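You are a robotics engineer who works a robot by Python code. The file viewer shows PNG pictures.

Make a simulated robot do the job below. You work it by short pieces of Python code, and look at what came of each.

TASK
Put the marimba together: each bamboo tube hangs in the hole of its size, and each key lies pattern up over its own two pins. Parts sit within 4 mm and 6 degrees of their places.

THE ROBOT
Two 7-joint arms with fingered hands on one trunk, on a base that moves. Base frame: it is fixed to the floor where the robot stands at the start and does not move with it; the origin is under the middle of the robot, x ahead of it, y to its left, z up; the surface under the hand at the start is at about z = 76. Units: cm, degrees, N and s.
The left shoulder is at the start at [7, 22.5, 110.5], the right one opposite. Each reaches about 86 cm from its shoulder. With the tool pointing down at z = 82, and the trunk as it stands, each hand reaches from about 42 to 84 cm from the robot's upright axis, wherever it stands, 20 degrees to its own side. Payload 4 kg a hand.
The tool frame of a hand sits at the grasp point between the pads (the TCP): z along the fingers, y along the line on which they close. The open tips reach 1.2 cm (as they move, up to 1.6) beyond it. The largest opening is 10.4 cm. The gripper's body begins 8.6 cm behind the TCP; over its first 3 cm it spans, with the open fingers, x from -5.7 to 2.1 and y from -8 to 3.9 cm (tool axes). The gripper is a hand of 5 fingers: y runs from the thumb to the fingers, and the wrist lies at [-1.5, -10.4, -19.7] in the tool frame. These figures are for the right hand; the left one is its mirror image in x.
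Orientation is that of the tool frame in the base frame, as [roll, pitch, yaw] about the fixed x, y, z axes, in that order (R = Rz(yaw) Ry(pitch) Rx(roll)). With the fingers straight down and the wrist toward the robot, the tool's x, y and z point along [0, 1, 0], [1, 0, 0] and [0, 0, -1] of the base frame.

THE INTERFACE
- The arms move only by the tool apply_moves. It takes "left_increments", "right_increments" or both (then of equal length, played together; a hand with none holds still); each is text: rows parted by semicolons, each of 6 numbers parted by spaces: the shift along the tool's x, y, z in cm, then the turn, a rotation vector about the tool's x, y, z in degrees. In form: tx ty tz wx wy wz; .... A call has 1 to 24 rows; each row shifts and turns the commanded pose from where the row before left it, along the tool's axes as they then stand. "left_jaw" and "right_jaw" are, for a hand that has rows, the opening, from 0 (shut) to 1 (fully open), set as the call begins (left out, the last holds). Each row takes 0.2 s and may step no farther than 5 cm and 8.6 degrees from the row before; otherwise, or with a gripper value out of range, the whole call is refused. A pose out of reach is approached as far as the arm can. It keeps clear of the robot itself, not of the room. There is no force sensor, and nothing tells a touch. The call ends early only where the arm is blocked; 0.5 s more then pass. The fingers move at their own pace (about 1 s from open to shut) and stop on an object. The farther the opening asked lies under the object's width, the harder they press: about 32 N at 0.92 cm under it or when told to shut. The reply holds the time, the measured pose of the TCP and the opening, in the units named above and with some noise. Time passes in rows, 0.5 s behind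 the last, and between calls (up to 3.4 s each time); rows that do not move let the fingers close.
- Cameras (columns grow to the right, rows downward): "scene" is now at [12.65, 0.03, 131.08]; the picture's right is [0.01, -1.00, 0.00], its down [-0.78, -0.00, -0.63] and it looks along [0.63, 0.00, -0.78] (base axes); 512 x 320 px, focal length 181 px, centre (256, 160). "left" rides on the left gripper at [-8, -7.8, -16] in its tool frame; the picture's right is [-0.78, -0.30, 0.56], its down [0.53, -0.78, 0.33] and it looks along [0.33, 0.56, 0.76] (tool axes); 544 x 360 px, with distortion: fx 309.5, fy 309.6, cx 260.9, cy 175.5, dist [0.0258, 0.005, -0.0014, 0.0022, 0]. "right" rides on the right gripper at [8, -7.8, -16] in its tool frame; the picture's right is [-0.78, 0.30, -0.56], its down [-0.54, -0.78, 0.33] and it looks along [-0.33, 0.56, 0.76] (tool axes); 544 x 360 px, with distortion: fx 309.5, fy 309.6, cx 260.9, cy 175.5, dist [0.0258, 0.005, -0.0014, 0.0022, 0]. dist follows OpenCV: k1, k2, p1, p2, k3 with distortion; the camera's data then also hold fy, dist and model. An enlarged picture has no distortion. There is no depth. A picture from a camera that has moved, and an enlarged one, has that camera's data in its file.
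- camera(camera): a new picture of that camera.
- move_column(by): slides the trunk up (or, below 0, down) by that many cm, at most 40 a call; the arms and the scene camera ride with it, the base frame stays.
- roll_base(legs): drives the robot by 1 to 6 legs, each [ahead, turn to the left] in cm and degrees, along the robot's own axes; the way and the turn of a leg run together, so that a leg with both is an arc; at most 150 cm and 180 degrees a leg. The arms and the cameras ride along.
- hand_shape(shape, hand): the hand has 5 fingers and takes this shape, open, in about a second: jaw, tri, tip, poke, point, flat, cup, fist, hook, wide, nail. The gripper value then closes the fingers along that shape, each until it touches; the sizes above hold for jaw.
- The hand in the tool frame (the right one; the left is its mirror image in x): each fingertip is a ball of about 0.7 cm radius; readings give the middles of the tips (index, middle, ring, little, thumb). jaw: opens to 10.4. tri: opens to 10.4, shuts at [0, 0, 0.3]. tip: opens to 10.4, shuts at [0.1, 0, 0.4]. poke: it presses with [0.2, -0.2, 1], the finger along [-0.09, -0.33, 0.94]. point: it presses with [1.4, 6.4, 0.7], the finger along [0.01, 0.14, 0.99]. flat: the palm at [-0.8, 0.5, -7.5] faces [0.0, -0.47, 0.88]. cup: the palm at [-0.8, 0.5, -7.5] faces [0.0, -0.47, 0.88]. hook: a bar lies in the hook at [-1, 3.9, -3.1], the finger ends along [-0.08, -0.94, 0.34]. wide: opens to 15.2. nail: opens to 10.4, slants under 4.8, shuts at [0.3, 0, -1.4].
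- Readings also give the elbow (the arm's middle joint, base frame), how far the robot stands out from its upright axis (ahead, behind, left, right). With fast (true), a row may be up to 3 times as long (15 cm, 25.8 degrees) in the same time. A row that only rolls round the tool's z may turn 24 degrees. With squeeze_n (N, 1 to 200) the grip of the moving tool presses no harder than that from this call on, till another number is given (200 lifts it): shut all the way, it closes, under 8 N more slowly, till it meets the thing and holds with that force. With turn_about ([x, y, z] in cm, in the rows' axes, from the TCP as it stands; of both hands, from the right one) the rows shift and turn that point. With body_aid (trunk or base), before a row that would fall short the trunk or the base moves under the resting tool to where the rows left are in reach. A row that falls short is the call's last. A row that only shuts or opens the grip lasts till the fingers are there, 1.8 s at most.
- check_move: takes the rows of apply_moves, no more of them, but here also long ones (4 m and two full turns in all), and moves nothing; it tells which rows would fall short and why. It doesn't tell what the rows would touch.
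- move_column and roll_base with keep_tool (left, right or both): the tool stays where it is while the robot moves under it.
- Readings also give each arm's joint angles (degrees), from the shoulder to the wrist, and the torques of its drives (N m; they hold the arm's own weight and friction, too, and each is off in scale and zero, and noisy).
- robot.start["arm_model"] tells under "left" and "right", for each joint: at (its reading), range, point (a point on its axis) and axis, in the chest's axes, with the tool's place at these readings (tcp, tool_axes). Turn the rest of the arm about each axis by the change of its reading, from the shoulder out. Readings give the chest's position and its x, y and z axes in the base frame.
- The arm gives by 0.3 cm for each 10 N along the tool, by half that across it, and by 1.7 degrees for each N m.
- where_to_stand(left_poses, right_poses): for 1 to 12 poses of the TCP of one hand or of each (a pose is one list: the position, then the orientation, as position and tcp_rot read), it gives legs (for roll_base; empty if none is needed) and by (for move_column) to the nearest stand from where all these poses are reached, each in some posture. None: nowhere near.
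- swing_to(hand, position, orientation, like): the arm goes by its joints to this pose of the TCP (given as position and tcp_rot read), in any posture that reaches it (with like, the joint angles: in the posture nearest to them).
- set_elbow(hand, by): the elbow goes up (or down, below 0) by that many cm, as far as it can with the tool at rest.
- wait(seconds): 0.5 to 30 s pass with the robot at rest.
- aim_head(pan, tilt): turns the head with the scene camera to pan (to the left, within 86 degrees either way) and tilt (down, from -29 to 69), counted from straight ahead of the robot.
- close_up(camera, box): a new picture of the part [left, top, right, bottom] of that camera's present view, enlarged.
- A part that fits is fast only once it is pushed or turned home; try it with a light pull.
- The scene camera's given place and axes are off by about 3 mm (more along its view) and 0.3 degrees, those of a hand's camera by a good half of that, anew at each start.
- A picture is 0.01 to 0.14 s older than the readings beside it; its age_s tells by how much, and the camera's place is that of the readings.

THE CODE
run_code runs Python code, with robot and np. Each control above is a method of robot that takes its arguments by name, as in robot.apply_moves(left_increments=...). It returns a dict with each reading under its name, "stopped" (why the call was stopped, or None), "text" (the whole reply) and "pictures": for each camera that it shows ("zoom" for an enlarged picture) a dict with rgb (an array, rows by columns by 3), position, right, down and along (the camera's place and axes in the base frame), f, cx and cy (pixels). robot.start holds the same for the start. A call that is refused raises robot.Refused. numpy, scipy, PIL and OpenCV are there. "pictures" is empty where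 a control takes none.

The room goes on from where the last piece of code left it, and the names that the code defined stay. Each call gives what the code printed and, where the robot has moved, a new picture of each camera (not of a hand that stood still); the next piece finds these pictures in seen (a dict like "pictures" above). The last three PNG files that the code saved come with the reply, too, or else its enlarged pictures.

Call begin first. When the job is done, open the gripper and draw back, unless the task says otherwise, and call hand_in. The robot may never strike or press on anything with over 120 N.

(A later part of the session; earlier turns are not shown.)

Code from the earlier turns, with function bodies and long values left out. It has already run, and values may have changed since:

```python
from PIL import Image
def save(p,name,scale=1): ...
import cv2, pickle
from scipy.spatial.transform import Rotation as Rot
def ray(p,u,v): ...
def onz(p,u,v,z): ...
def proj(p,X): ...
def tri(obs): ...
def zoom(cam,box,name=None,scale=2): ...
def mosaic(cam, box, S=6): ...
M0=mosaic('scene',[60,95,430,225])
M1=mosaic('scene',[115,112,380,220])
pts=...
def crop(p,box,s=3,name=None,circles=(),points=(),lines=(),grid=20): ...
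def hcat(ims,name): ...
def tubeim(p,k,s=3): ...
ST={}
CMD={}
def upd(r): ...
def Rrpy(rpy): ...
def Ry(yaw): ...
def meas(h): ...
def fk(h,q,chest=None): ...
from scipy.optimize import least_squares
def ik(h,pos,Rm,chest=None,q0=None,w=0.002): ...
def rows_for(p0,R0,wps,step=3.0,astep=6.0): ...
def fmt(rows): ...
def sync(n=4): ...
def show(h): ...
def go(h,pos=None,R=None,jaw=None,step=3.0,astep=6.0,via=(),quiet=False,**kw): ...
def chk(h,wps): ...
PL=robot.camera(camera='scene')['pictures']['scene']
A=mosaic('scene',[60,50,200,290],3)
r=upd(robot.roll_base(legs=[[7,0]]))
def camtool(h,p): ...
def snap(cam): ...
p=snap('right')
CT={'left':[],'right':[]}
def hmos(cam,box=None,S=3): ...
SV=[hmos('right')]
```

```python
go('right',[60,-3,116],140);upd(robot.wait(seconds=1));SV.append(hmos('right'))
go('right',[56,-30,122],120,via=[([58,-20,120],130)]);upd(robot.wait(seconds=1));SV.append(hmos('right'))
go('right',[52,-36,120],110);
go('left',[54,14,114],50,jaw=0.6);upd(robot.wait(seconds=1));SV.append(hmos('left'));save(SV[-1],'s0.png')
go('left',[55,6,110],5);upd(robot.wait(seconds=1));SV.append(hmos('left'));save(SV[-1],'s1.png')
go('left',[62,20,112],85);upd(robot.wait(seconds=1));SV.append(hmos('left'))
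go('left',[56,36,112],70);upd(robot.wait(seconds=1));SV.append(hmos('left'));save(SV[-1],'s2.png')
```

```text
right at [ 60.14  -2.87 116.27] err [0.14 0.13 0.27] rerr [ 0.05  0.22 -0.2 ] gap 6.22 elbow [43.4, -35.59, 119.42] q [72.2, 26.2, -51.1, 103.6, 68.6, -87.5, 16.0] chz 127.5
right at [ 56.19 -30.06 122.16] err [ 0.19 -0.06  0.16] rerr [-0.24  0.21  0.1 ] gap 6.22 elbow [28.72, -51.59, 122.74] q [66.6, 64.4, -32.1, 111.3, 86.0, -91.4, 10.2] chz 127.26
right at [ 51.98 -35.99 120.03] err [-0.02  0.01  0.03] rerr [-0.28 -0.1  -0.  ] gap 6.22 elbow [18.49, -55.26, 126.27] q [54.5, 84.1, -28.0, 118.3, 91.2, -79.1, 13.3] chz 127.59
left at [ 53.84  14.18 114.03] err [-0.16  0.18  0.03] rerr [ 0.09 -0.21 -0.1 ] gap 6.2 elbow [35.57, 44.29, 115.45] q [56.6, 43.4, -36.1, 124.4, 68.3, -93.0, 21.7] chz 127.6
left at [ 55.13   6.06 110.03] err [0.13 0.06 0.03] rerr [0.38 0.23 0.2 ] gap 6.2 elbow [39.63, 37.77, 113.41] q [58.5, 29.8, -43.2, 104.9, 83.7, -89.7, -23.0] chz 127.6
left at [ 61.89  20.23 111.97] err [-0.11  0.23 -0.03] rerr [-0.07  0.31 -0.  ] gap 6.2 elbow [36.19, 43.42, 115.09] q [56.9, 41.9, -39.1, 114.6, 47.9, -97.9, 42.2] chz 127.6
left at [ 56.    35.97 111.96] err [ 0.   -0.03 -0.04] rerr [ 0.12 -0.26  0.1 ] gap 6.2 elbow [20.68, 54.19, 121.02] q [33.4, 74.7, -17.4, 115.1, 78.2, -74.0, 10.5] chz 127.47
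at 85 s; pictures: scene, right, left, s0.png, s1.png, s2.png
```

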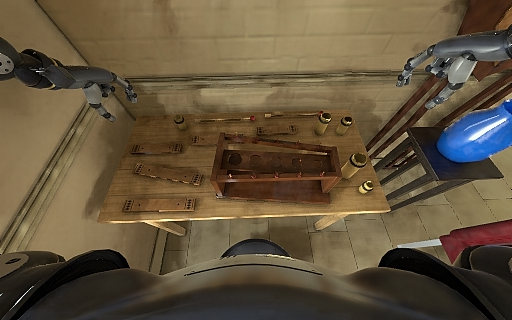

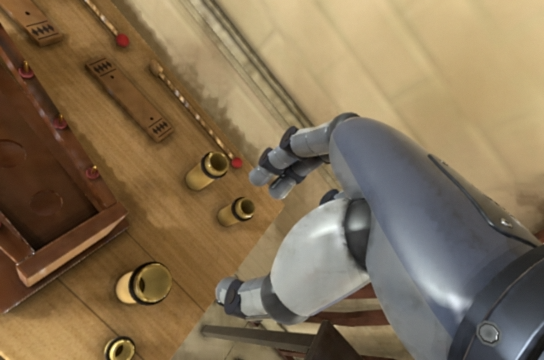

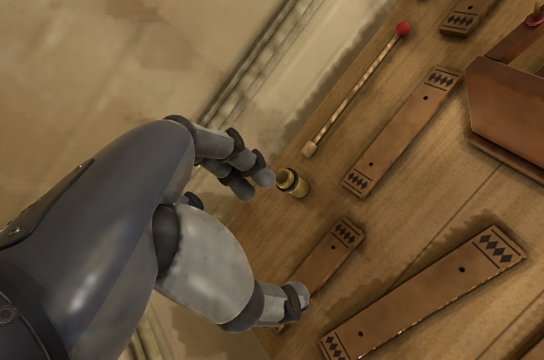

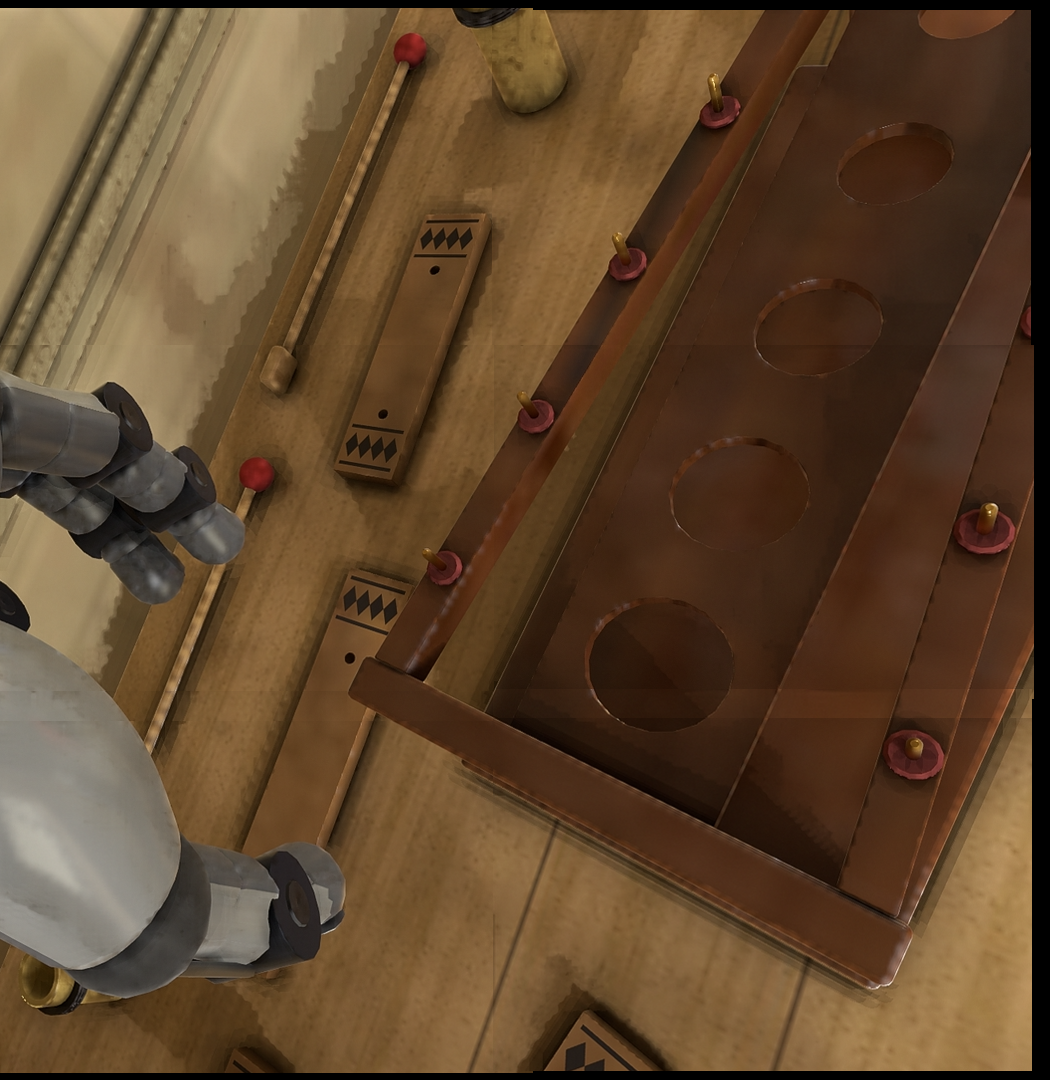

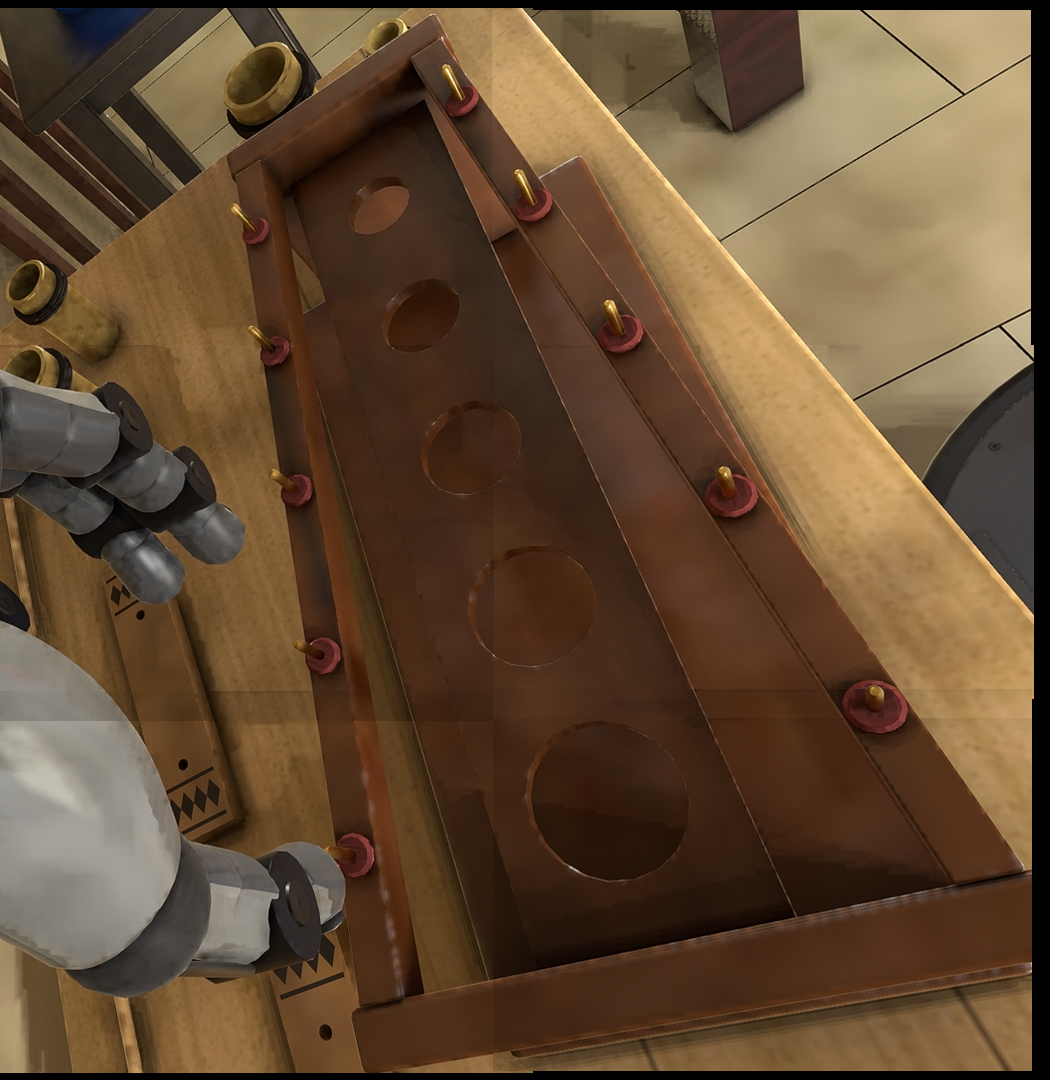

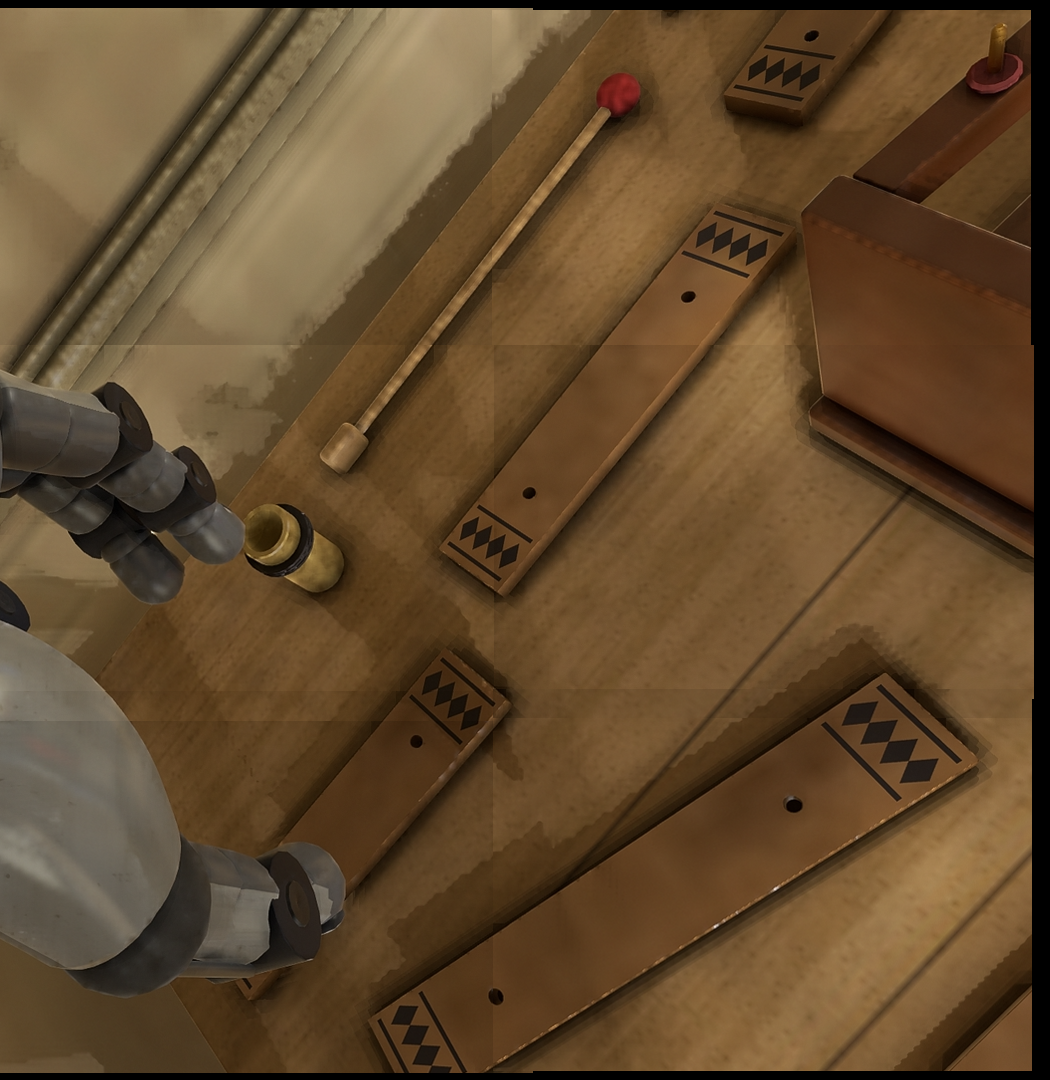

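```python
M2=hmos('scene',[95,105,395,225],6);M0['cam']='scene';M1['cam']='scene'
VIEWS=SV+[M0,M1,M2]
PT={}
for i in range(5):
    PT['wf%d'%(i+1)]=np.array([43.3,8.1,93.7])+i/4*np.array([0.9,-29.6,0])
    PT['wb%d'%(i+1)]=np.array([59.8,7.08,93.7])+i/4*np.array([-4.65,-29.27,0])
for k in ['kA1','kA2','kB1','kB2','kC1','kC2','kD1']: PT[k]=tri([(M0,*pts[k][0]),(M1,*pts[k][1])])[0]
PT['kD2']=onz(M0,1021,233,76.9);PT['kE1']=onz(M1,896,147,76.9);PT['kE2']=onz(M1,1015,140,76.9)
def depth(p,X): return (np.array(X)-p['position'])@np.array(p['along'])
def det(p,X,kind,sr=0.9):
    if depth(p,X)<3: return None
    uv=proj(p,X)[0];s=p['f']/depth(p,X)
    rad=int((1.9 if kind=='w' else sr+0.5)*s)
    H,W=p['rgb'].shape[:2];u0,v0=int(uv[0])-rad,int(uv[1])-rad
    if u0<0 or v0<0 or u0+2*rad>=W or v0+2*rad>=H: return None
    a=p['rgb'][v0:v0+2*rad,u0:u0+2*rad].astype(float)
    if (a.sum(2)==0).sum()>30 and kind=='k': return None
    a=cv2.GaussianBlur(a,(0,0),0.7)
    o,d=ray(p,*uv);cs=abs(d[2])/ (d@p['along'])
    if kind=='w':
        m=((a[...,0]-a[...,1])>0.36*a[...,0])&(a[...,2]>0.86*a[...,1])&(a[...,0]>50)
        m=cv2.morphologyEx(m.astype(np.uint8),cv2.MORPH_OPEN,np.ones((2,2),np.uint8))
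        n,lab,st,ce=cv2.connectedComponentsWithStats(m)
        if n<2: return None
        j=1+np.argmax(st[1:,4]);ys,xs=np.nonzero(lab==j)
        hull=cv2.convexHull(np.stack([xs,ys],1).astype(np.float32));mm=cv2.moments(hull)
        if mm['m00']<1: return None
        ar=mm['m00']/s**2/cs
        return np.array([u0+mm['m10']/mm['m00']-.5,v0+mm['m01']/mm['m00']-.5]),ar
    else:
        g=a[...,0];bg=np.median(g);m=(g<0.55*bg).astype(np.uint8)
        n,lab,st,ce=cv2.connectedComponentsWithStats(m)
        best=None
        for j in range(1,n):
            ys,xs=np.nonzero(lab==j)
            if len(xs)<6 or xs.min()==0 or ys.min()==0 or xs.max()==2*rad-1 or ys.max()==2*rad-1: continue
            hull=cv2.convexHull(np.stack([xs,ys],1).astype(np.float32));mm=cv2.moments(hull)
            if mm['m00']<1: continue
            c=np.array([u0+mm['m10']/mm['m00'],v0+mm['m01']/mm['m00']]);ar=mm['m00']/s**2/cs
            if 0.15<ar<0.7 and np.linalg.norm(c-uv)<sr*s and (best is None or np.linalg.norm(c-uv)<np.linalg.norm(best[0]-uv)): best=(c,ar)
        return best
OBS=[]
for i,p in enumerate(VIEWS):
    out=[]
    for k,X in PT.items():
        d=det(p,X,k[0])
        if d is not None and (k[0]=='k' or 1.8<d[1]<3.8):
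            OBS.append((i,k,d[0]));out.append('%s:%.2f(%.0f)'%(k,d[1],np.linalg.norm(d[0]-proj(p,X)[0])))
    print(i,p['cam'],' '.join(out))
CAL={c:np.zeros(6) for c in('left','right','scene')}
def cal(p,e=None):
    if p.get('cald'): return p
    e=CAL[p['cam']] if e is None else e
    Rc=np.array([p['right'],p['down'],p['along']]).T
    U,_,Vt=np.linalg.svd(Rc);Rc=U@Vt
    R2=Rc@Rot.from_rotvec(np.radians(e[3:])).as_matrix()
    q=dict(p);q.update(position=np.array(p['position'])+Rc@e[:3],right=R2[:,0],down=R2[:,1],along=R2[:,2],cald=True);return q
def BA(OBS,VIEWS,PT,sv=(0.03,0.03)):
    ks=sorted({k for _,k,_ in OBS});cams=['left','right','scene'];nv=len(VIEWS)
    def un(x): return {c:x[6*i:6*i+6] for i,c in enumerate(cams)},x[18:18+6*nv].reshape(-1,6),{k:x[18+6*nv+3*i:21+6*nv+3*i] for i,k in enumerate(ks)}
    def f(x):
        E,V,P=un(x);vs=[cal(p,E[p['cam']]+V[i]) for i,p in enumerate(VIEWS)]
        r=[(proj(vs[i],P[k])[0]-uv)/0.8 for i,k,uv in OBS]
        return np.concatenate(r+[E['left']/0.17,E['right']/0.17,E['scene']/np.array([.3,.3,.5,.3,.3,.3]),(V/np.repeat(sv,3)).ravel()])
    s=least_squares(f,np.concatenate([np.zeros(18+6*nv)]+[PT[k] for k in ks]),loss='soft_l1')
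    E,V,P=un(s.x);res=s.fun[:2*len(OBS)].reshape(-1,2)*0.8
    return E,V,P,res
E,V,P,res=BA(OBS,VIEWS,PT)
print(E);print(V);print('rms',np.sqrt((res**2).mean()),[(OBS[i][:2],res[i]) for i in range(len(OBS)) if np.linalg.norm(res[i])>2.5])
for k in P: print(k,P[k])
```

```text
0 right kD2:0.29(7) kE1:0.25(7) kE2:0.26(6)
1 right kC2:0.19(6) kD1:0.26(5) kD2:0.28(5) kE2:0.28(5)
2 right kD2:0.33(14) kE1:0.29(11) kE2:0.27(9)
3 right kB1:0.30(10) kB2:0.33(11) kC2:0.26(10) kD1:0.29(8) kD2:0.29(8) kE1:0.25(10) kE2:0.26(9)
4 right kD2:0.30(9) kE1:0.25(8) kE2:0.21(7)
5 left kD2:0.30(13)
6 left kD2:0.33(14) kE1:0.30(13) kE2:0.29(12)
7 left kC1:0.33(14) kD1:0.34(14) kD2:0.33(17)
8 left kB1:0.34(11) kB2:0.26(10) kC2:0.34(12) kD1:0.35(13)
9 scene kA1:0.32(1) kA2:0.32(1) kB1:0.28(1) kB2:0.31(0) kC1:0.29(1) kC2:0.29(1) kD1:0.27(1) kD2:0.25(1)
10 scene kA1:0.29(1) kA2:0.29(1) kB1:0.31(1) kB2:0.27(1) kC1:0.29(0) kC2:0.26(0) kD1:0.22(0) kE1:0.24(1) kE2:0.28(0)
11 scene kA1:0.31(1) kA2:0.30(1) kB1:0.28(1) kB2:0.30(0) kC1:0.29(1) kC2:0.28(1) kD1:0.25(1) kE1:0.26(1) kE2:0.25(0)
{'left': array([-0.15,  0.1 ,  0.17, -0.22, -0.15, -0.3 ]), 'right': array([ 0.05,  0.16, -0.02,  0.02,  0.04, -0.16]), 'scene': array([ 0.24, -0.14, -0.3 ,  0.16,  0.1 ,  0.1 ])}
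[[ 0.02 -0.01  0.    0.01  0.02  0.01]
 [ 0.    0.01 -0.   -0.    0.   -0.01]
 [ 0.01  0.02  0.   -0.02  0.01 -0.01]
 [-0.05 -0.02 -0.    0.02 -0.05  0.  ]
 [-0.    0.    0.   -0.   -0.   -0.  ]
 [ 0.01  0.   -0.   -0.    0.02 -0.  ]
 [-0.    0.01 -0.   -0.01 -0.    0.  ]
 [ 0.01  0.01 -0.   -0.01  0.01  0.  ]
 [-0.03 -0.03  0.01  0.02 -0.04 -0.01]
 [ 0.   -0.   -0.    0.    0.    0.  ]
 [-0.    0.   -0.   -0.   -0.01 -0.  ]
 [ 0.   -0.    0.    0.    0.   -0.  ]]
rms 0.25164847447710614 []
kA1 [39.25 45.33 77.14]
kA2 [39.49 30.1  77.19]
kB1 [54.62 46.   77.17]
kB2 [51.44 29.69 77.18]
kC1 [65.92 52.38 77.16]
kC2 [66.24 39.92 77.17]
kD1 [71.07 25.06 77.21]
kD2 [71.65 11.2  77.27]
kE1 [76.58 -5.02 77.3 ]
kE2 [ 77.33 -16.04  77.34]
at 85 s; pictures: 198_zoom.png, 199_zoom.png, 200_zoom.png
```

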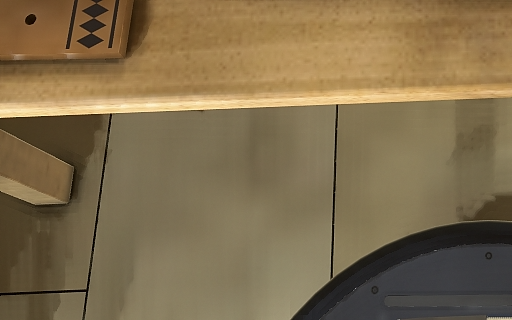

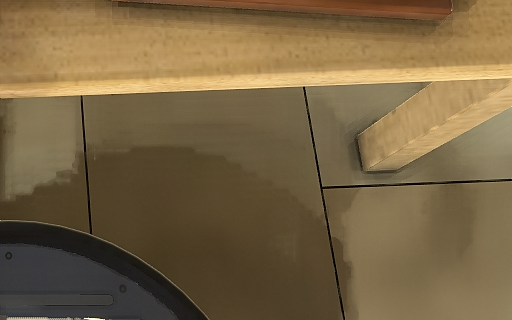

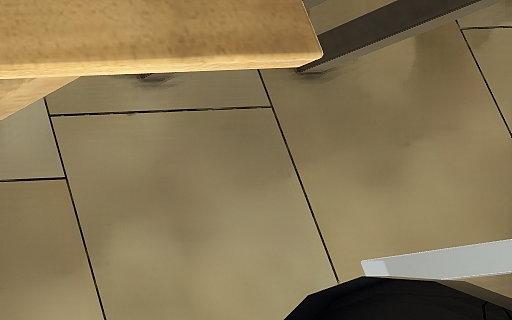

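```python
CAL.update(E);PT.update(P)
for k in PT:
    if k[0]=='w': PT[k]=PT[k]+[0.3,-0.25,0.3]
OBS=[];ims=[]
for i,p in enumerate(VIEWS):
    out=[]
    for k,X in PT.items():
        d=det(cal(p),X,k[0])
        if d is not None and (k[0]=='k' or 1.2<d[1]<2.3):
            OBS.append((i,k,d[0]))
        if d is not None and k[0]=='w': out.append('%s:%.2f(%.0f)'%(k,d[1],np.linalg.norm(d[0]-proj(cal(p),X)[0])))
    print(i,p['cam'],' '.join(out))
E,V,P,res=BA(OBS,VIEWS,PT)
bad=[i for i in range(len(OBS)) if np.linalg.norm(res[i])>1.6];print([(OBS[i][:2],res[i]) for i in bad])
OBS=[o for i,o in enumerate(OBS) if i not in bad]
E,V,P,res=BA(OBS,VIEWS,PT)
print(E);print(V);print('rms',np.sqrt((res**2).mean()))
for k in P: print(k,P[k])
```

```text
0 right wb1:1.24(8) wb2:1.19(9) wf3:1.12(14) wb3:1.22(9) wf4:1.51(9) wb4:1.34(8) wf5:1.51(10) wb5:1.20(10)
1 right wb1:0.86(8) wf2:0.89(11) wb2:0.98(8) wf3:0.80(13) wb3:0.60(10) wf4:0.91(15) wb4:1.03(11) wf5:0.78(19) wb5:1.00(12)
2 right wb2:1.22(6) wb3:1.22(5) wb4:1.35(4) wb5:1.38(3)
3 right wb1:1.01(7) wb2:1.18(9) wb3:1.41(8)
4 right wb1:0.89(9) wb2:1.07(8) wb3:1.06(8) wb4:1.09(8) wb5:1.15(9)
5 left wf1:0.81(10) wb1:0.55(8) wf2:0.77(10) wb2:1.16(2) wb3:0.61(7) wb4:0.52(6)
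6 left wf1:1.21(4) wb1:0.67(9) wf2:0.82(9) wb2:0.80(6) wf3:0.86(7) wb3:0.47(8) wf4:0.71(8) wb4:0.36(9) wf5:0.61(7) wb5:0.66(5)
7 left wb1:0.67(13)
8 left 
9 scene wf1:0.69(12) wb1:0.87(9) wf2:1.34(9) wb2:1.19(7) wf3:0.87(11) wb3:0.78(10) wf4:0.83(11) wb4:0.60(9) wf5:1.47(9) wb5:0.56(10)
10 scene wf1:0.96(6) wb1:0.66(6) wf2:1.01(6) wb2:0.93(5) wf3:0.50(9) wb3:0.69(6) wf4:0.51(9) wb4:0.64(7) wf5:1.33(6) wb5:0.76(8)
11 scene wf1:0.94(8) wb1:0.10(11) wf2:0.56(10) wb2:1.14(6) wf3:0.92(8) wb3:0.57(8) wf4:0.59(8) wb4:0.69(6) wf5:0.50(10) wb5:0.57(8)
[((7, 'kC1'), array([1.88, 0.34])), ((8, 'kC1'), array([-9.45,  1.57]))]
{'left': array([-0.08,  0.06,  0.15, -0.22, -0.19, -0.21]), 'right': array([ 0.05,  0.18, -0.01,  0.01,  0.04, -0.14]), 'scene': array([ 0.19, -0.23, -0.27,  0.11,  0.14,  0.09])}
[[ 0.07 -0.    0.    0.01  0.01 -0.  ]
 [ 0.    0.   -0.    0.   -0.   -0.01]
 [ 0.01  0.03  0.   -0.02  0.02  0.  ]
 [-0.1  -0.02 -0.    0.01 -0.02  0.01]
 [-0.01  0.    0.   -0.   -0.01 -0.  ]
 [ 0.02 -0.   -0.01  0.    0.03 -0.  ]
 [-0.    0.01 -0.   -0.02 -0.    0.  ]
 [ 0.    0.02  0.   -0.01  0.    0.  ]
 [-0.03 -0.04  0.01  0.03 -0.03 -0.01]
 [-0.    0.    0.   -0.    0.    0.01]
 [-0.   -0.   -0.01 -0.   -0.01 -0.01]
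 [ 0.   -0.    0.    0.    0.    0.  ]]
rms 0.2729138896342575
kA1 [39.26 45.26 77.21]
kA2 [39.49 30.04 77.27]
kB1 [54.63 45.96 77.19]
kB2 [51.44 29.66 77.23]
kC1 [65.89 52.27 77.21]
kC2 [66.25 39.88 77.18]
kD1 [71.06 25.03 77.22]
kD2 [71.66 11.18 77.25]
kE1 [76.57 -5.04 77.32]
kE2 [ 77.32 -16.06  77.36]
wb1 [60.63  7.39 92.59]
wb2 [57.56 -1.25 98.58]
wb3 [57.75 -8.05 93.61]
wb4 [ 56.66 -15.41  93.63]
wb5 [ 55.52 -22.83  93.5 ]
wf1 [43.9   8.58 97.93]
wf2 [44.8   0.37 92.31]
wf4 [ 44.15 -14.65  94.51]
wf5 [ 44.46 -22.08  93.57]
at 85 s; pictures: none, as the robot has not moved
```

```python
def wcrops(p,keys,s=110):
    ims=[]
    for k in keys:
        X=PT[k];uv=proj(p,X)[0];rad=int(2.0*p['f']/depth(p,X))
        u0,v0=int(uv[0])-rad,int(uv[1])-rad
        H,W=p['rgb'].shape[:2]
        if u0<0 or v0<0 or u0+2*rad>=W or v0+2*rad>=H: ims.append(np.zeros((2*s,s,3),np.uint8));continue
        a=p['rgb'][v0:v0+2*rad,u0:u0+2*rad]
        b=cv2.GaussianBlur(a.astype(float),(0,0),0.8)
        ft=(b[...,2]-b[...,1]+0.25*(b[...,0]-b[...,1]))/(b[...,0]+10)
        g=np.clip((ft+0.05)*900,0,255).astype(np.uint8)
        ims.append(np.vstack([cv2.resize(a,(s,s),interpolation=cv2.INTER_CUBIC),cv2.resize(np.dstack([g]*3),(s,s))]))
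    return np.hstack(ims)
ks=[k for k in PT if k[0]=='w']
Image.fromarray(np.vstack([wcrops(cal(VIEWS[i]),ks) for i in (0,1,6,9,11)])).save('w.png')
```

```text
at 85 s; pictures: w.png
```

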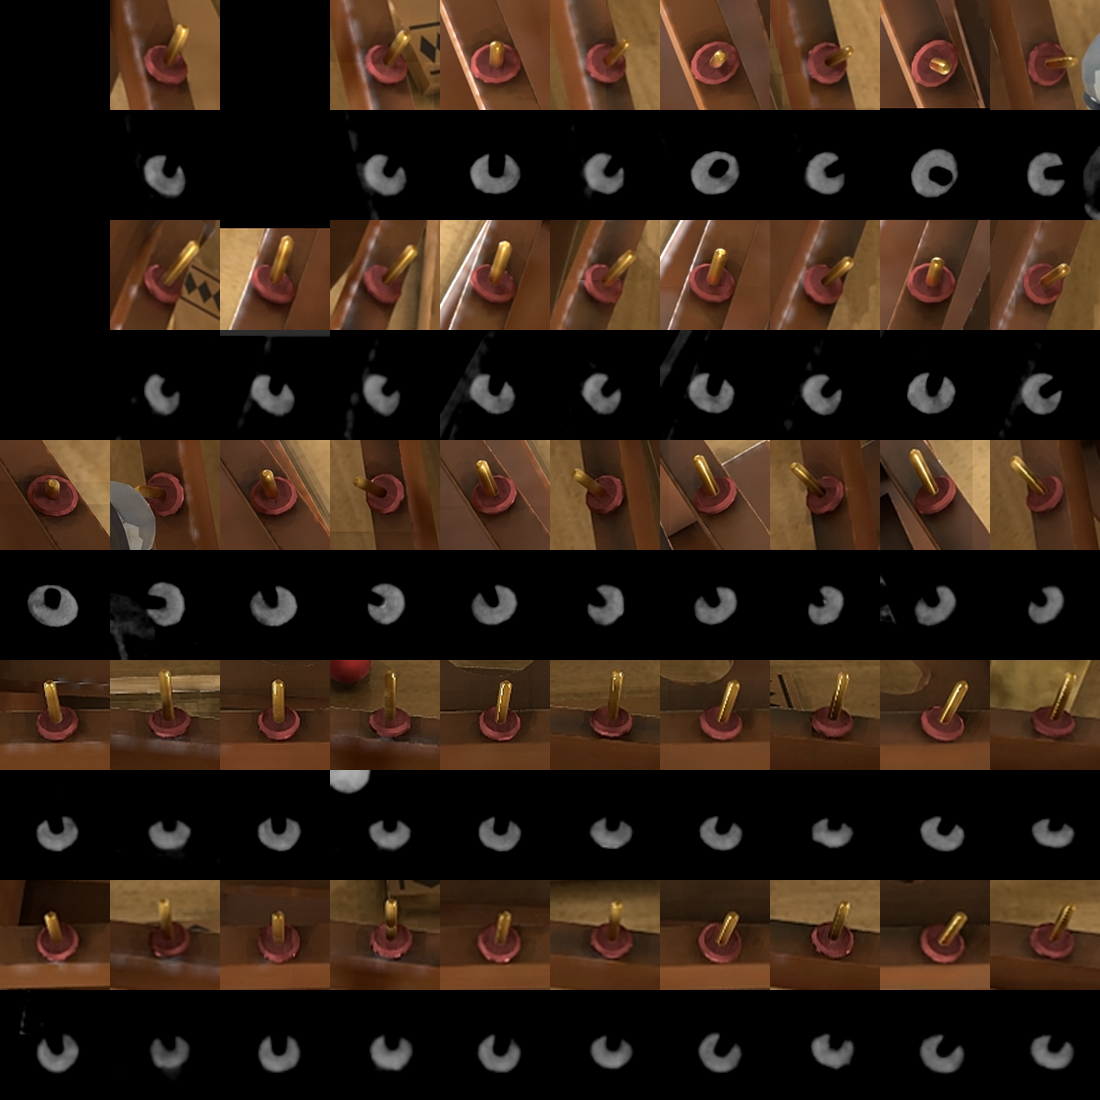

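```python
det_old=det
def det(p,X,kind,sr=0.9):
    if kind!='w': return det_old(p,X,kind,sr)
    if depth(p,X)<3: return None
    uv=proj(p,X)[0];s=p['f']/depth(p,X);rad=int(1.5*s)
    H,W=p['rgb'].shape[:2];u0,v0=int(uv[0])-rad,int(uv[1])-rad
    if u0<0 or v0<0 or u0+2*rad>=W or v0+2*rad>=H: return None
    b=cv2.GaussianBlur(p['rgb'][v0:v0+2*rad,u0:u0+2*rad].astype(float),(0,0),0.8)
    ft=(b[...,2]-b[...,1]+0.25*(b[...,0]-b[...,1]))/(b[...,0]+10)
    ft=cv2.resize(ft,None,fx=3,fy=3,interpolation=cv2.INTER_LINEAR)
    m=cv2.morphologyEx((ft>0.005).astype(np.uint8),cv2.MORPH_OPEN,np.ones((7,7),np.uint8))
    cs,_=cv2.findContours(m,cv2.RETR_EXTERNAL,cv2.CHAIN_APPROX_NONE)
    if not cs: return None
    c=max(cs,key=cv2.contourArea);hull=cv2.convexHull(c)
    q=np.array([x[0] for x in c if cv2.pointPolygonTest(hull,(float(x[0][0]),float(x[0][1])),True)<2.0],np.float32)
    if len(q)<30: return None
    (cx,cy),(a1,a2),an=cv2.fitEllipse(q)
    o,d=ray(p,*uv);csn=abs(d[2])/(d@p['along'])
    return np.array([u0+(cx+.5)/3-.5,v0+(cy+.5)/3-.5]),np.pi*a1*a2/36/s**2/csn
for k in PT:
    if k[0]=='w': PT[k]=PT[k]+[0,0,-0.3]
OBS=[]
for i,p in enumerate(VIEWS):
    out=[]
    for k,X in PT.items():
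        d=det(cal(p),X,k[0])
        if d is not None and (k[0]=='k' or 1.2<d[1]<2.3) and (i,k)!=(8,'kC1'):
            OBS.append((i,k,d[0]))
        if d is not None and k[0]=='w': out.append('%s:%.2f(%.0f)'%(k,d[1],np.linalg.norm(d[0]-proj(cal(p),X)[0])))
    print(i,p['cam'],' '.join(out))
E,V,P,res=BA(OBS,VIEWS,PT)
bad=[i for i in range(len(OBS)) if np.linalg.norm(res[i])>1.6];print([(OBS[i][:2],res[i]) for i in bad])
OBS=[o for i,o in enumerate(OBS) if i not in bad]
E,V,P,res=BA(OBS,VIEWS,PT)
print(E);print(V);print('rms',np.sqrt((res**2).mean()))
for k in P: print(k,P[k])
print([round(np.linalg.norm(P['wf%d'%i]-P['wb%d'%i]),2) for i in range(1,6)],{k:round(np.linalg.norm(P['k%s1'%k]-P['k%s2'%k]),2) for k in 'ABCDE'})
```

```text
0 right wb1:1.87(3) wb2:1.95(4) wf3:1.77(6) wb3:1.79(5) wf4:1.76(8) wb4:1.80(6) wf5:1.80(10) wb5:1.73(8)
1 right wb1:1.92(2) wf2:1.97(3) wb2:1.90(3) wf3:1.90(3) wb3:1.94(3) wf4:1.88(5) wb4:1.80(5) wf5:1.83(7) wb5:1.78(6)
2 right wb2:1.76(7) wb3:1.74(7) wb4:1.68(7) wb5:1.71(7)
3 right wb1:1.78(6) wb2:1.74(8) wb3:1.76(9)
4 right wb1:1.94(4) wb2:1.90(4) wb3:1.82(5) wb4:1.75(6) wb5:1.75(7)
5 left wf1:1.70(3) wb1:1.72(4) wf2:1.76(4) wb2:1.75(5) wb3:1.73(5) wb4:1.76(6)
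6 left wf1:1.72(3) wb1:1.75(5) wf2:1.74(4) wb2:1.73(5) wf3:1.80(5) wb3:1.73(5) wf4:1.81(6) wb4:1.74(5) wf5:1.88(6) wb5:1.74(5)
7 left wb1:1.72(5)
8 left wb1:1.85(1)
9 scene wf1:1.80(1) wb1:1.84(2) wf2:1.84(3) wb2:1.84(2) wf3:1.81(4) wb3:1.81(4) wf4:1.78(5) wb4:1.66(5) wf5:1.89(7) wb5:1.68(6)
10 scene wf1:1.66(1) wb1:1.63(1) wf2:1.65(2) wb2:1.68(2) wf3:1.61(3) wb3:1.58(3) wf4:1.64(4) wb4:1.57(3) wf5:1.75(5) wb5:1.64(5)
11 scene wf1:1.70(2) wb1:1.51(2) wf2:1.63(2) wb2:1.74(2) wf3:1.62(3) wb3:1.60(3) wf4:1.69(4) wb4:1.68(4) wf5:1.72(6) wb5:1.64(5)
[]
{'left': array([-0.05,  0.05,  0.19, -0.2 , -0.2 , -0.18]), 'right': array([ 0.06,  0.22, -0.06,  0.01,  0.05, -0.06]), 'scene': array([ 0.34, -0.31, -0.22,  0.08,  0.05,  0.19])}
[[ 0.03 -0.02  0.02  0.01  0.02  0.02]
 [ 0.01  0.01 -0.03  0.01 -0.   -0.01]
 [ 0.01  0.05 -0.01 -0.02  0.02  0.  ]
 [-0.06 -0.05  0.01  0.01 -0.03 -0.  ]
 [-0.01  0.01  0.   -0.01 -0.01 -0.01]
 [ 0.03  0.01 -0.01  0.    0.02  0.  ]
 [-0.01  0.01  0.   -0.03 -0.01 -0.01]
 [ 0.    0.01  0.01 -0.01  0.01  0.  ]
 [-0.03 -0.08 -0.    0.05 -0.03 -0.  ]
 [-0.01  0.    0.   -0.   -0.    0.01]
 [ 0.01 -0.   -0.    0.    0.   -0.01]
 [ 0.   -0.    0.    0.    0.   -0.  ]]
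rms 0.25474035752237073
kA1 [39.34 45.25 77.31]
kA2 [39.57 30.03 77.34]
kB1 [54.66 45.86 77.38]
kB2 [51.47 29.61 77.36]
kC1 [65.98 52.26 77.3 ]
kC2 [66.26 39.8  77.32]
kD1 [71.07 24.97 77.33]
kD2 [71.64 11.15 77.32]
kE1 [76.57 -5.06 77.31]
kE2 [ 77.32 -16.08  77.34]
wb1 [60.18  6.68 93.68]
wb2 [58.98 -0.69 93.71]
wb3 [57.81 -8.04 93.72]
wb4 [ 56.64 -15.4   93.72]
wb5 [ 55.46 -22.76  93.73]
wf1 [43.62  7.78 93.73]
wf2 [43.82  0.32 93.69]
wf3 [44.02 -7.13 93.71]
wf4 [ 44.23 -14.58  93.73]
wf5 [ 44.43 -22.03  93.74]
[np.float64(16.6), np.float64(15.19), np.float64(13.82), np.float64(12.44), np.float64(11.05)] {'A': np.float64(15.22), 'B': np.float64(16.56), 'C': np.float64(12.46), 'D': np.float64(13.83), 'E': np.float64(11.05)}
at 85 s; pictures: none, as the robot has not moved
```

```python
CAL.update(E);PT.update(P)
CV=[cal(p,E[p['cam']]+V[i]) for i,p in enumerate(VIEWS)]
HR={1:2.6,2:2.35,3:2.1,4:1.85,5:1.6};TR={k:v-0.15 for k,v in HR.items()}
HC={i:(PT['wf%d'%i]+PT['wb%d'%i])[:2]/2 for i in range(1,6)}
print(HC)
def around(p,X,rad,size=330,**kw):
    uv=proj(p,X)[0];r=rad*p['f']/depth(p,X)
    return crop(p,[uv[0]-r,uv[1]-r,uv[0]+r,uv[1]+r],size/(2*r),grid=0,**kw)
def grid(rows,name):
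    rs=[]
    for ims in rows:
        h=max(i.shape[0] for i in ims);rs.append(np.hstack([np.pad(i,((0,h-i.shape[0]+3),(0,3),(0,0))) for i in ims]))
    w=max(r.shape[1] for r in rs)
    Image.fromarray(np.vstack([np.pad(r,((0,0),(0,w-r.shape[1]),(0,0))) for r in rs])).save(name+'.png')
ZS=91.2
grid([[around(CV[v],np.r_[HC[i],ZS],3.6,circles=[(np.r_[HC[i],ZS],HR[i])]) for i in range(1,6)] for v in (1,6,9)],'h')
TU={}
for i in range(1,6):
    a,b=pts['T%d'%i];TU[i]=tri([(CV[9],*a),(CV[10],*b)])[0];print(i,TU[i])
ZT=76.05
def tubec(C,i,zt=None): 
    C=np.array(C);return [(C,TR[i]),(C-[0,0,1.5],TR[i]+.55,(255,0,255)),([C[0],C[1],ZT if zt is None else zt],TR[i])]
SR=cal(hmos('right'))
grid([[around(v,TU[i]-[0,0,(TU[i][2]-76)/2],6.5,circles=tubec(TU[i],i)) for i in range(1,6)] for v in (CV[9],CV[11])]+[[around(SR if i!=4 else CV[8],TU[i]-[0,0,(TU[i][2]-76)/2],6.5,circles=tubec(TU[i],i)) for i in range(1,6)]],'t')
```

```text
{1: array([51.9 ,  7.23]), 2: array([51.4 , -0.19]), 3: array([50.91, -7.59]), 4: array([ 50.43, -14.99]), 5: array([ 49.95, -22.39])}
1 [ 53.56 -39.5   88.97]
2 [ 76.37 -31.81  87.27]
3 [ 76.56 -42.56  85.02]
4 [79.25 36.24 83.57]
5 [ 45.66 -44.45  81.92]
at 85 s; pictures: h.png, t.png
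```

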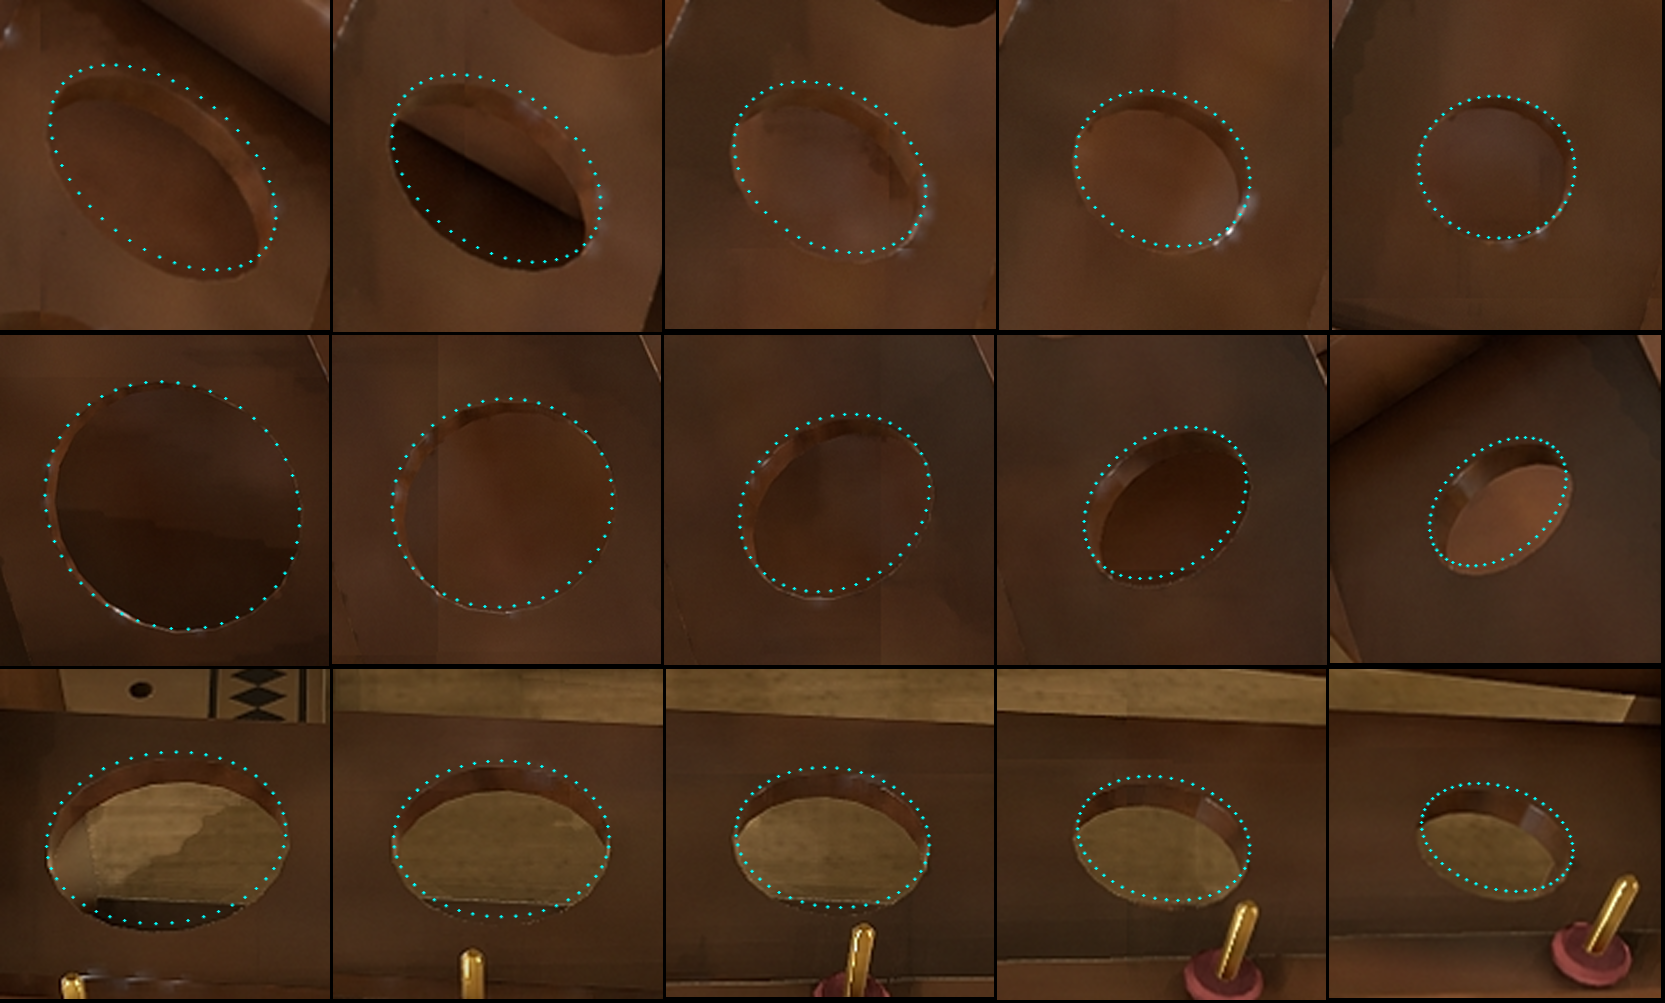

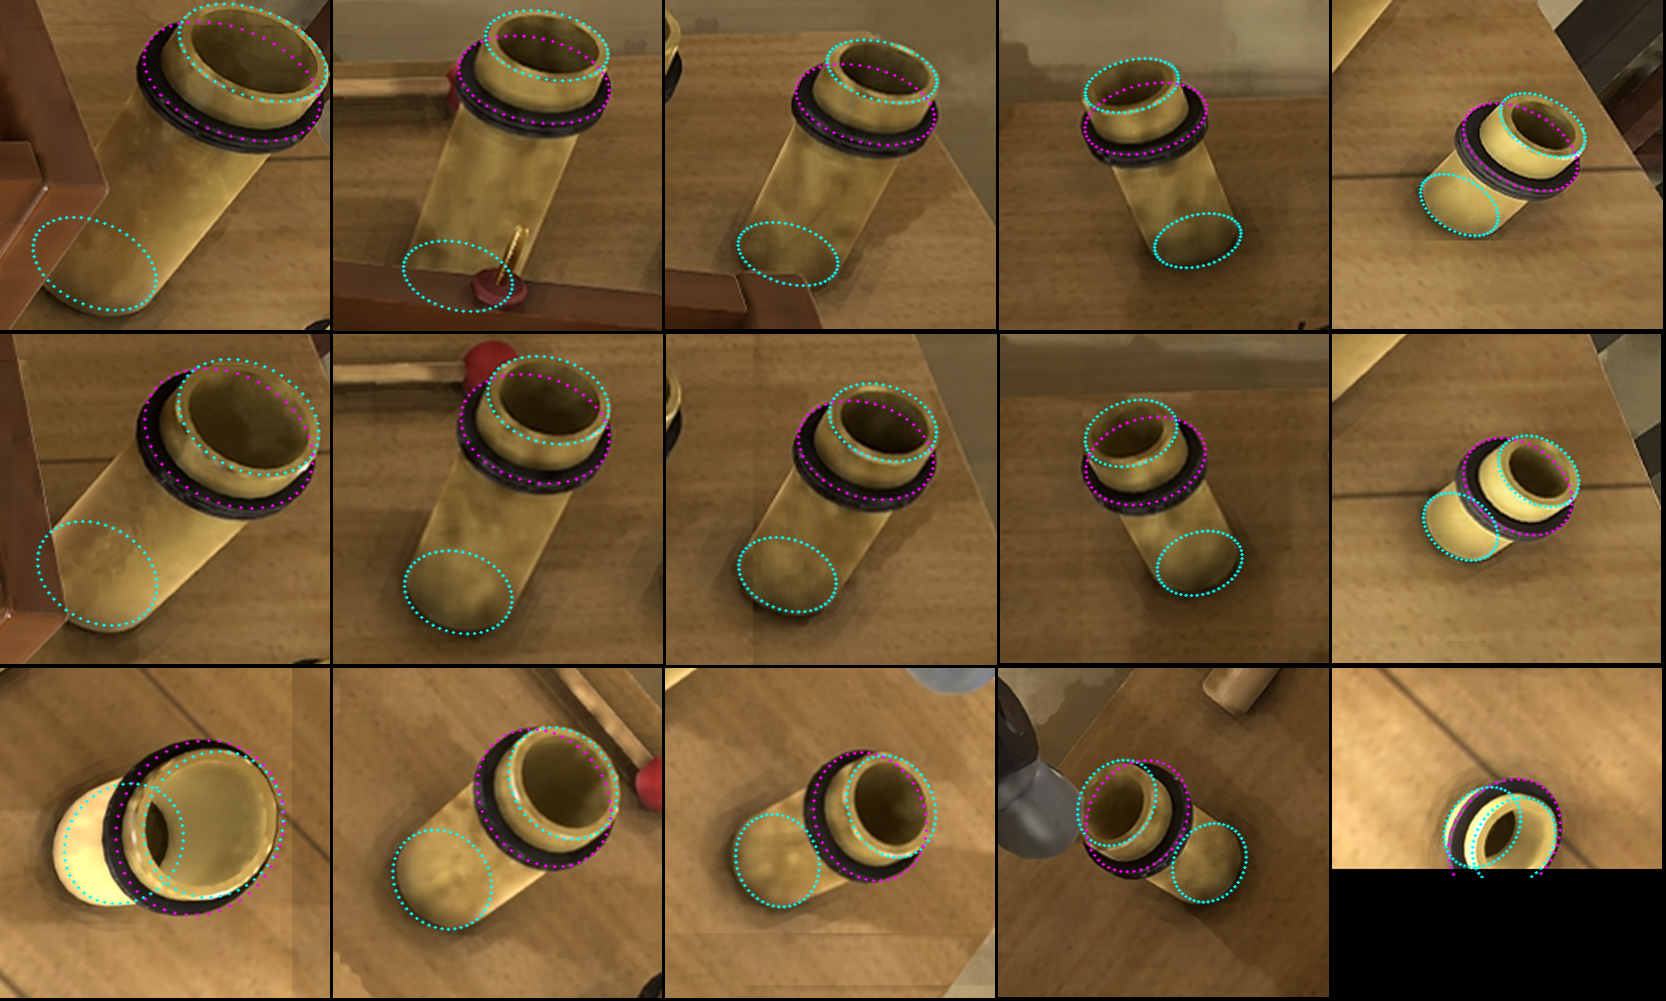

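```python
from scipy.ndimage import map_coordinates, gaussian_filter
def frame_of(ax):
    ax=ax/np.linalg.norm(ax);u=np.cross([0,1,0],ax);u/=np.linalg.norm(u);return u,np.cross(ax,u),ax
def tube_pts(p,top,ax,L,r,neck=1.55,cth=0.6,cw=0.55,wall=0.35,sel=None):
    # contour points (3D) and their tangents; top = centre of the top face, ax = up
    u,v,w=frame_of(np.array(ax,float));o=p['position'];d=o-top
    a0=np.arctan2(d@v,d@u);rho=np.hypot(d@u,d@v);P=[];T=[];K=[]
    def arc(h,rad,a,k):
        for t in a:
            P.append(top-w*h+rad*(u*np.cos(t)+v*np.sin(t)));T.append(-u*np.sin(t)+v*np.cos(t));K.append(k)
    near=a0+np.linspace(-1.25,1.25,18)
    arc(0.05,r,near+np.pi,0);arc(neck,r,near,1);arc(neck+cth,r+cw,near,2);arc(neck+0.05,r+cw,a0+np.array([1.7,1.85,2,2.15,-1.7,-1.85,-2,-2.15]),3);arc(L-0.05,r,near,4)
    th=np.arccos(min(0.99,r/max(rho,1e-3)))
    for s in(1,-1):
        for h in np.linspace(neck+cth+0.8,L-0.4,14):
            t=a0+s*th;P.append(top-w*h+r*(u*np.cos(t)+v*np.sin(t)));T.append(w);K.append(5)
    P=np.array(P);T=np.array(T);K=np.array(K)
    c=top-w*(neck+cth);dd=o-P;tt=((c-P)@w)/(dd@w);Q=P+dd*tt[:,None]
    vis=~((K>=4)&(np.linalg.norm(Q-c,axis=1)<r+cw+0.15))
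    return P,T,K,vis
def edge_search(p,P,T,wcm):
    uv=proj(p,P);t=proj(p,P+0.01*T)-uv;t/=np.linalg.norm(t,axis=1)[:,None]+1e-12;n=np.stack([-t[:,1],t[:,0]],1)
    if 'sm' not in p: p['sm']=np.log(gaussian_filter(p['rgb'].astype(np.float32),(1,1,0))+12)
    sc=p['f']/np.mean((P-p['position'])@p['along']);W=max(2,wcm*sc);s=np.arange(-W,W+.01,0.25)
    G=0
    for c in range(3):
        pr=0
        for k in(-1.5,0,1.5):
            q=uv[:,None,:]+n[:,None,:]*s[None,:,None]+t[:,None,:]*k
            pr=pr+map_coordinates(p['sm'][...,c],[q[...,1],q[...,0]],order=1,mode='nearest')/3
        G=G+np.gradient(pr,axis=1)**2
    G=np.sqrt(G)*4;j=np.argmax(G*(1-0.4*(s/W)**2),1)
    H,Wd=p['rgb'].shape[:2]
    ok=(G[np.arange(len(j)),j]>0.03)&(j>0)&(j<len(s)-1)&(uv[:,0]>12)&(uv[:,1]>12)&(uv[:,0]<Wd-20)&(uv[:,1]<H-12)
    return uv+n*s[j][:,None],n,ok,sc
def fit_edges(views,model,x0,prior,ws=(0.45,0.3,0.2,0.12),skip=None):
    x=np.array(x0,float);x00=x.copy()
    for wc in ws:
        D=[]
        for iv,p in enumerate(views):
            P,T,K,vis=model(p,x);q,n,ok,sc=edge_search(p,P,T,wc);ok&=vis
            if skip: ok&=~skip(iv,p,P,K)
            D.append((q,n,ok,sc))
        def f(x):
            return np.concatenate([(((proj(p,model(p,x)[0])-q)*n).sum(1)/sc)[ok]/0.04 for p,(q,n,ok,sc) in zip(views,D)]+[(x-x00)/prior])
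        s=least_squares(f,x,loss='cauchy',x_scale=0.1);x=s.x
    r=s.fun[:-len(x)]*0.04
    return x,np.median(abs(r)),len(r)
def drawm(p,model,x,X,rad,size=330):
    P,T,K,vis=model(p,x)
    return around(p,X,rad,size,circles=[(a,0) for a in P[vis]])
TD={};rows=[]
for i in range(1,6):
    vs=[CV[9],CV[10],CV[11]]+([SR] if i!=4 else [CV[8]])+([CV[4]] if i in(2,3) else [])
    md=lambda p,x:tube_pts(p,x[:3],[0,0,1],x[2]-x[3],x[4],x[5],x[6],x[7])
    x,e,n=fit_edges(vs,md,np.r_[TU[i],76.03,TR[i],1.55,0.6,0.55],np.array([1,1,1,.3,.2,.3,.2,.2]))
    print(i,x,'L',x[2]-x[3],e,n);TD[i]=x
    rows.append([drawm(v,md,x,x[:3]-[0,0,(x[2]-76)/2],6.5) for v in (vs[0],vs[2],vs[3])])
grid(list(map(list,zip(*rows))),'t')
def hole_pts(p,c,r):
    a=np.linspace(0,2*np.pi,40,endpoint=False);P=c+r*np.stack([np.cos(a),np.sin(a),0*a],1);T=np.stack([-np.sin(a),np.cos(a),0*a],1)
    return P,T,a*0,a>-1
for i in range(1,6):
    print(i,HC[i],fit_edges([CV[k] for k in(0,1,5,6,9,10,11)],lambda p,x:hole_pts(p,x[:3],x[3]),np.r_[HC[i],90.95,HR[i]],np.ones(4),ws=(0.15,0.1)))
```

```text
1 [ 53.24 -39.23  89.29  76.13   2.52   1.36   0.81   0.44] L 13.159604002459034 0.01555126623003644 382
2 [ 76.46 -31.88  86.81  76.23   2.27   0.97   0.79   0.44] L 10.580191591561587 0.01758160479144765 503
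3 [ 76.29 -42.42  84.85  76.28   2.01   0.94   0.8    0.43] L 8.56771140067741 0.018524117630648998 504
4 [79.33 36.41 83.44 76.25  1.76  1.32  0.75  0.46] L 7.1950774963850535 0.013925338177185111 405
5 [ 45.68 -44.51  81.79  76.14   1.52   1.36   0.75   0.46] L 5.65150448817738 0.00767066302262383 337
1 [51.9   7.23] (array([51.94,  7.21, 90.94,  2.61]), np.float64(0.016341975423723794), 276)
2 [51.4  -0.19] (array([51.43, -0.19, 90.92,  2.35]), np.float64(0.0178310151726264), 269)
3 [50.91 -7.59] (array([50.93, -7.6 , 90.91,  2.12]), np.float64(0.01754002127801775), 274)
4 [ 50.43 -14.99] (array([ 50.46, -15.01,  90.94,   1.88]), np.float64(0.021282422574479973), 274)
5 [ 49.95 -22.39] (array([ 49.97, -22.4 ,  90.92,   1.64]), np.float64(0.019865232413227418), 243)
at 85 s; pictures: t.png
```

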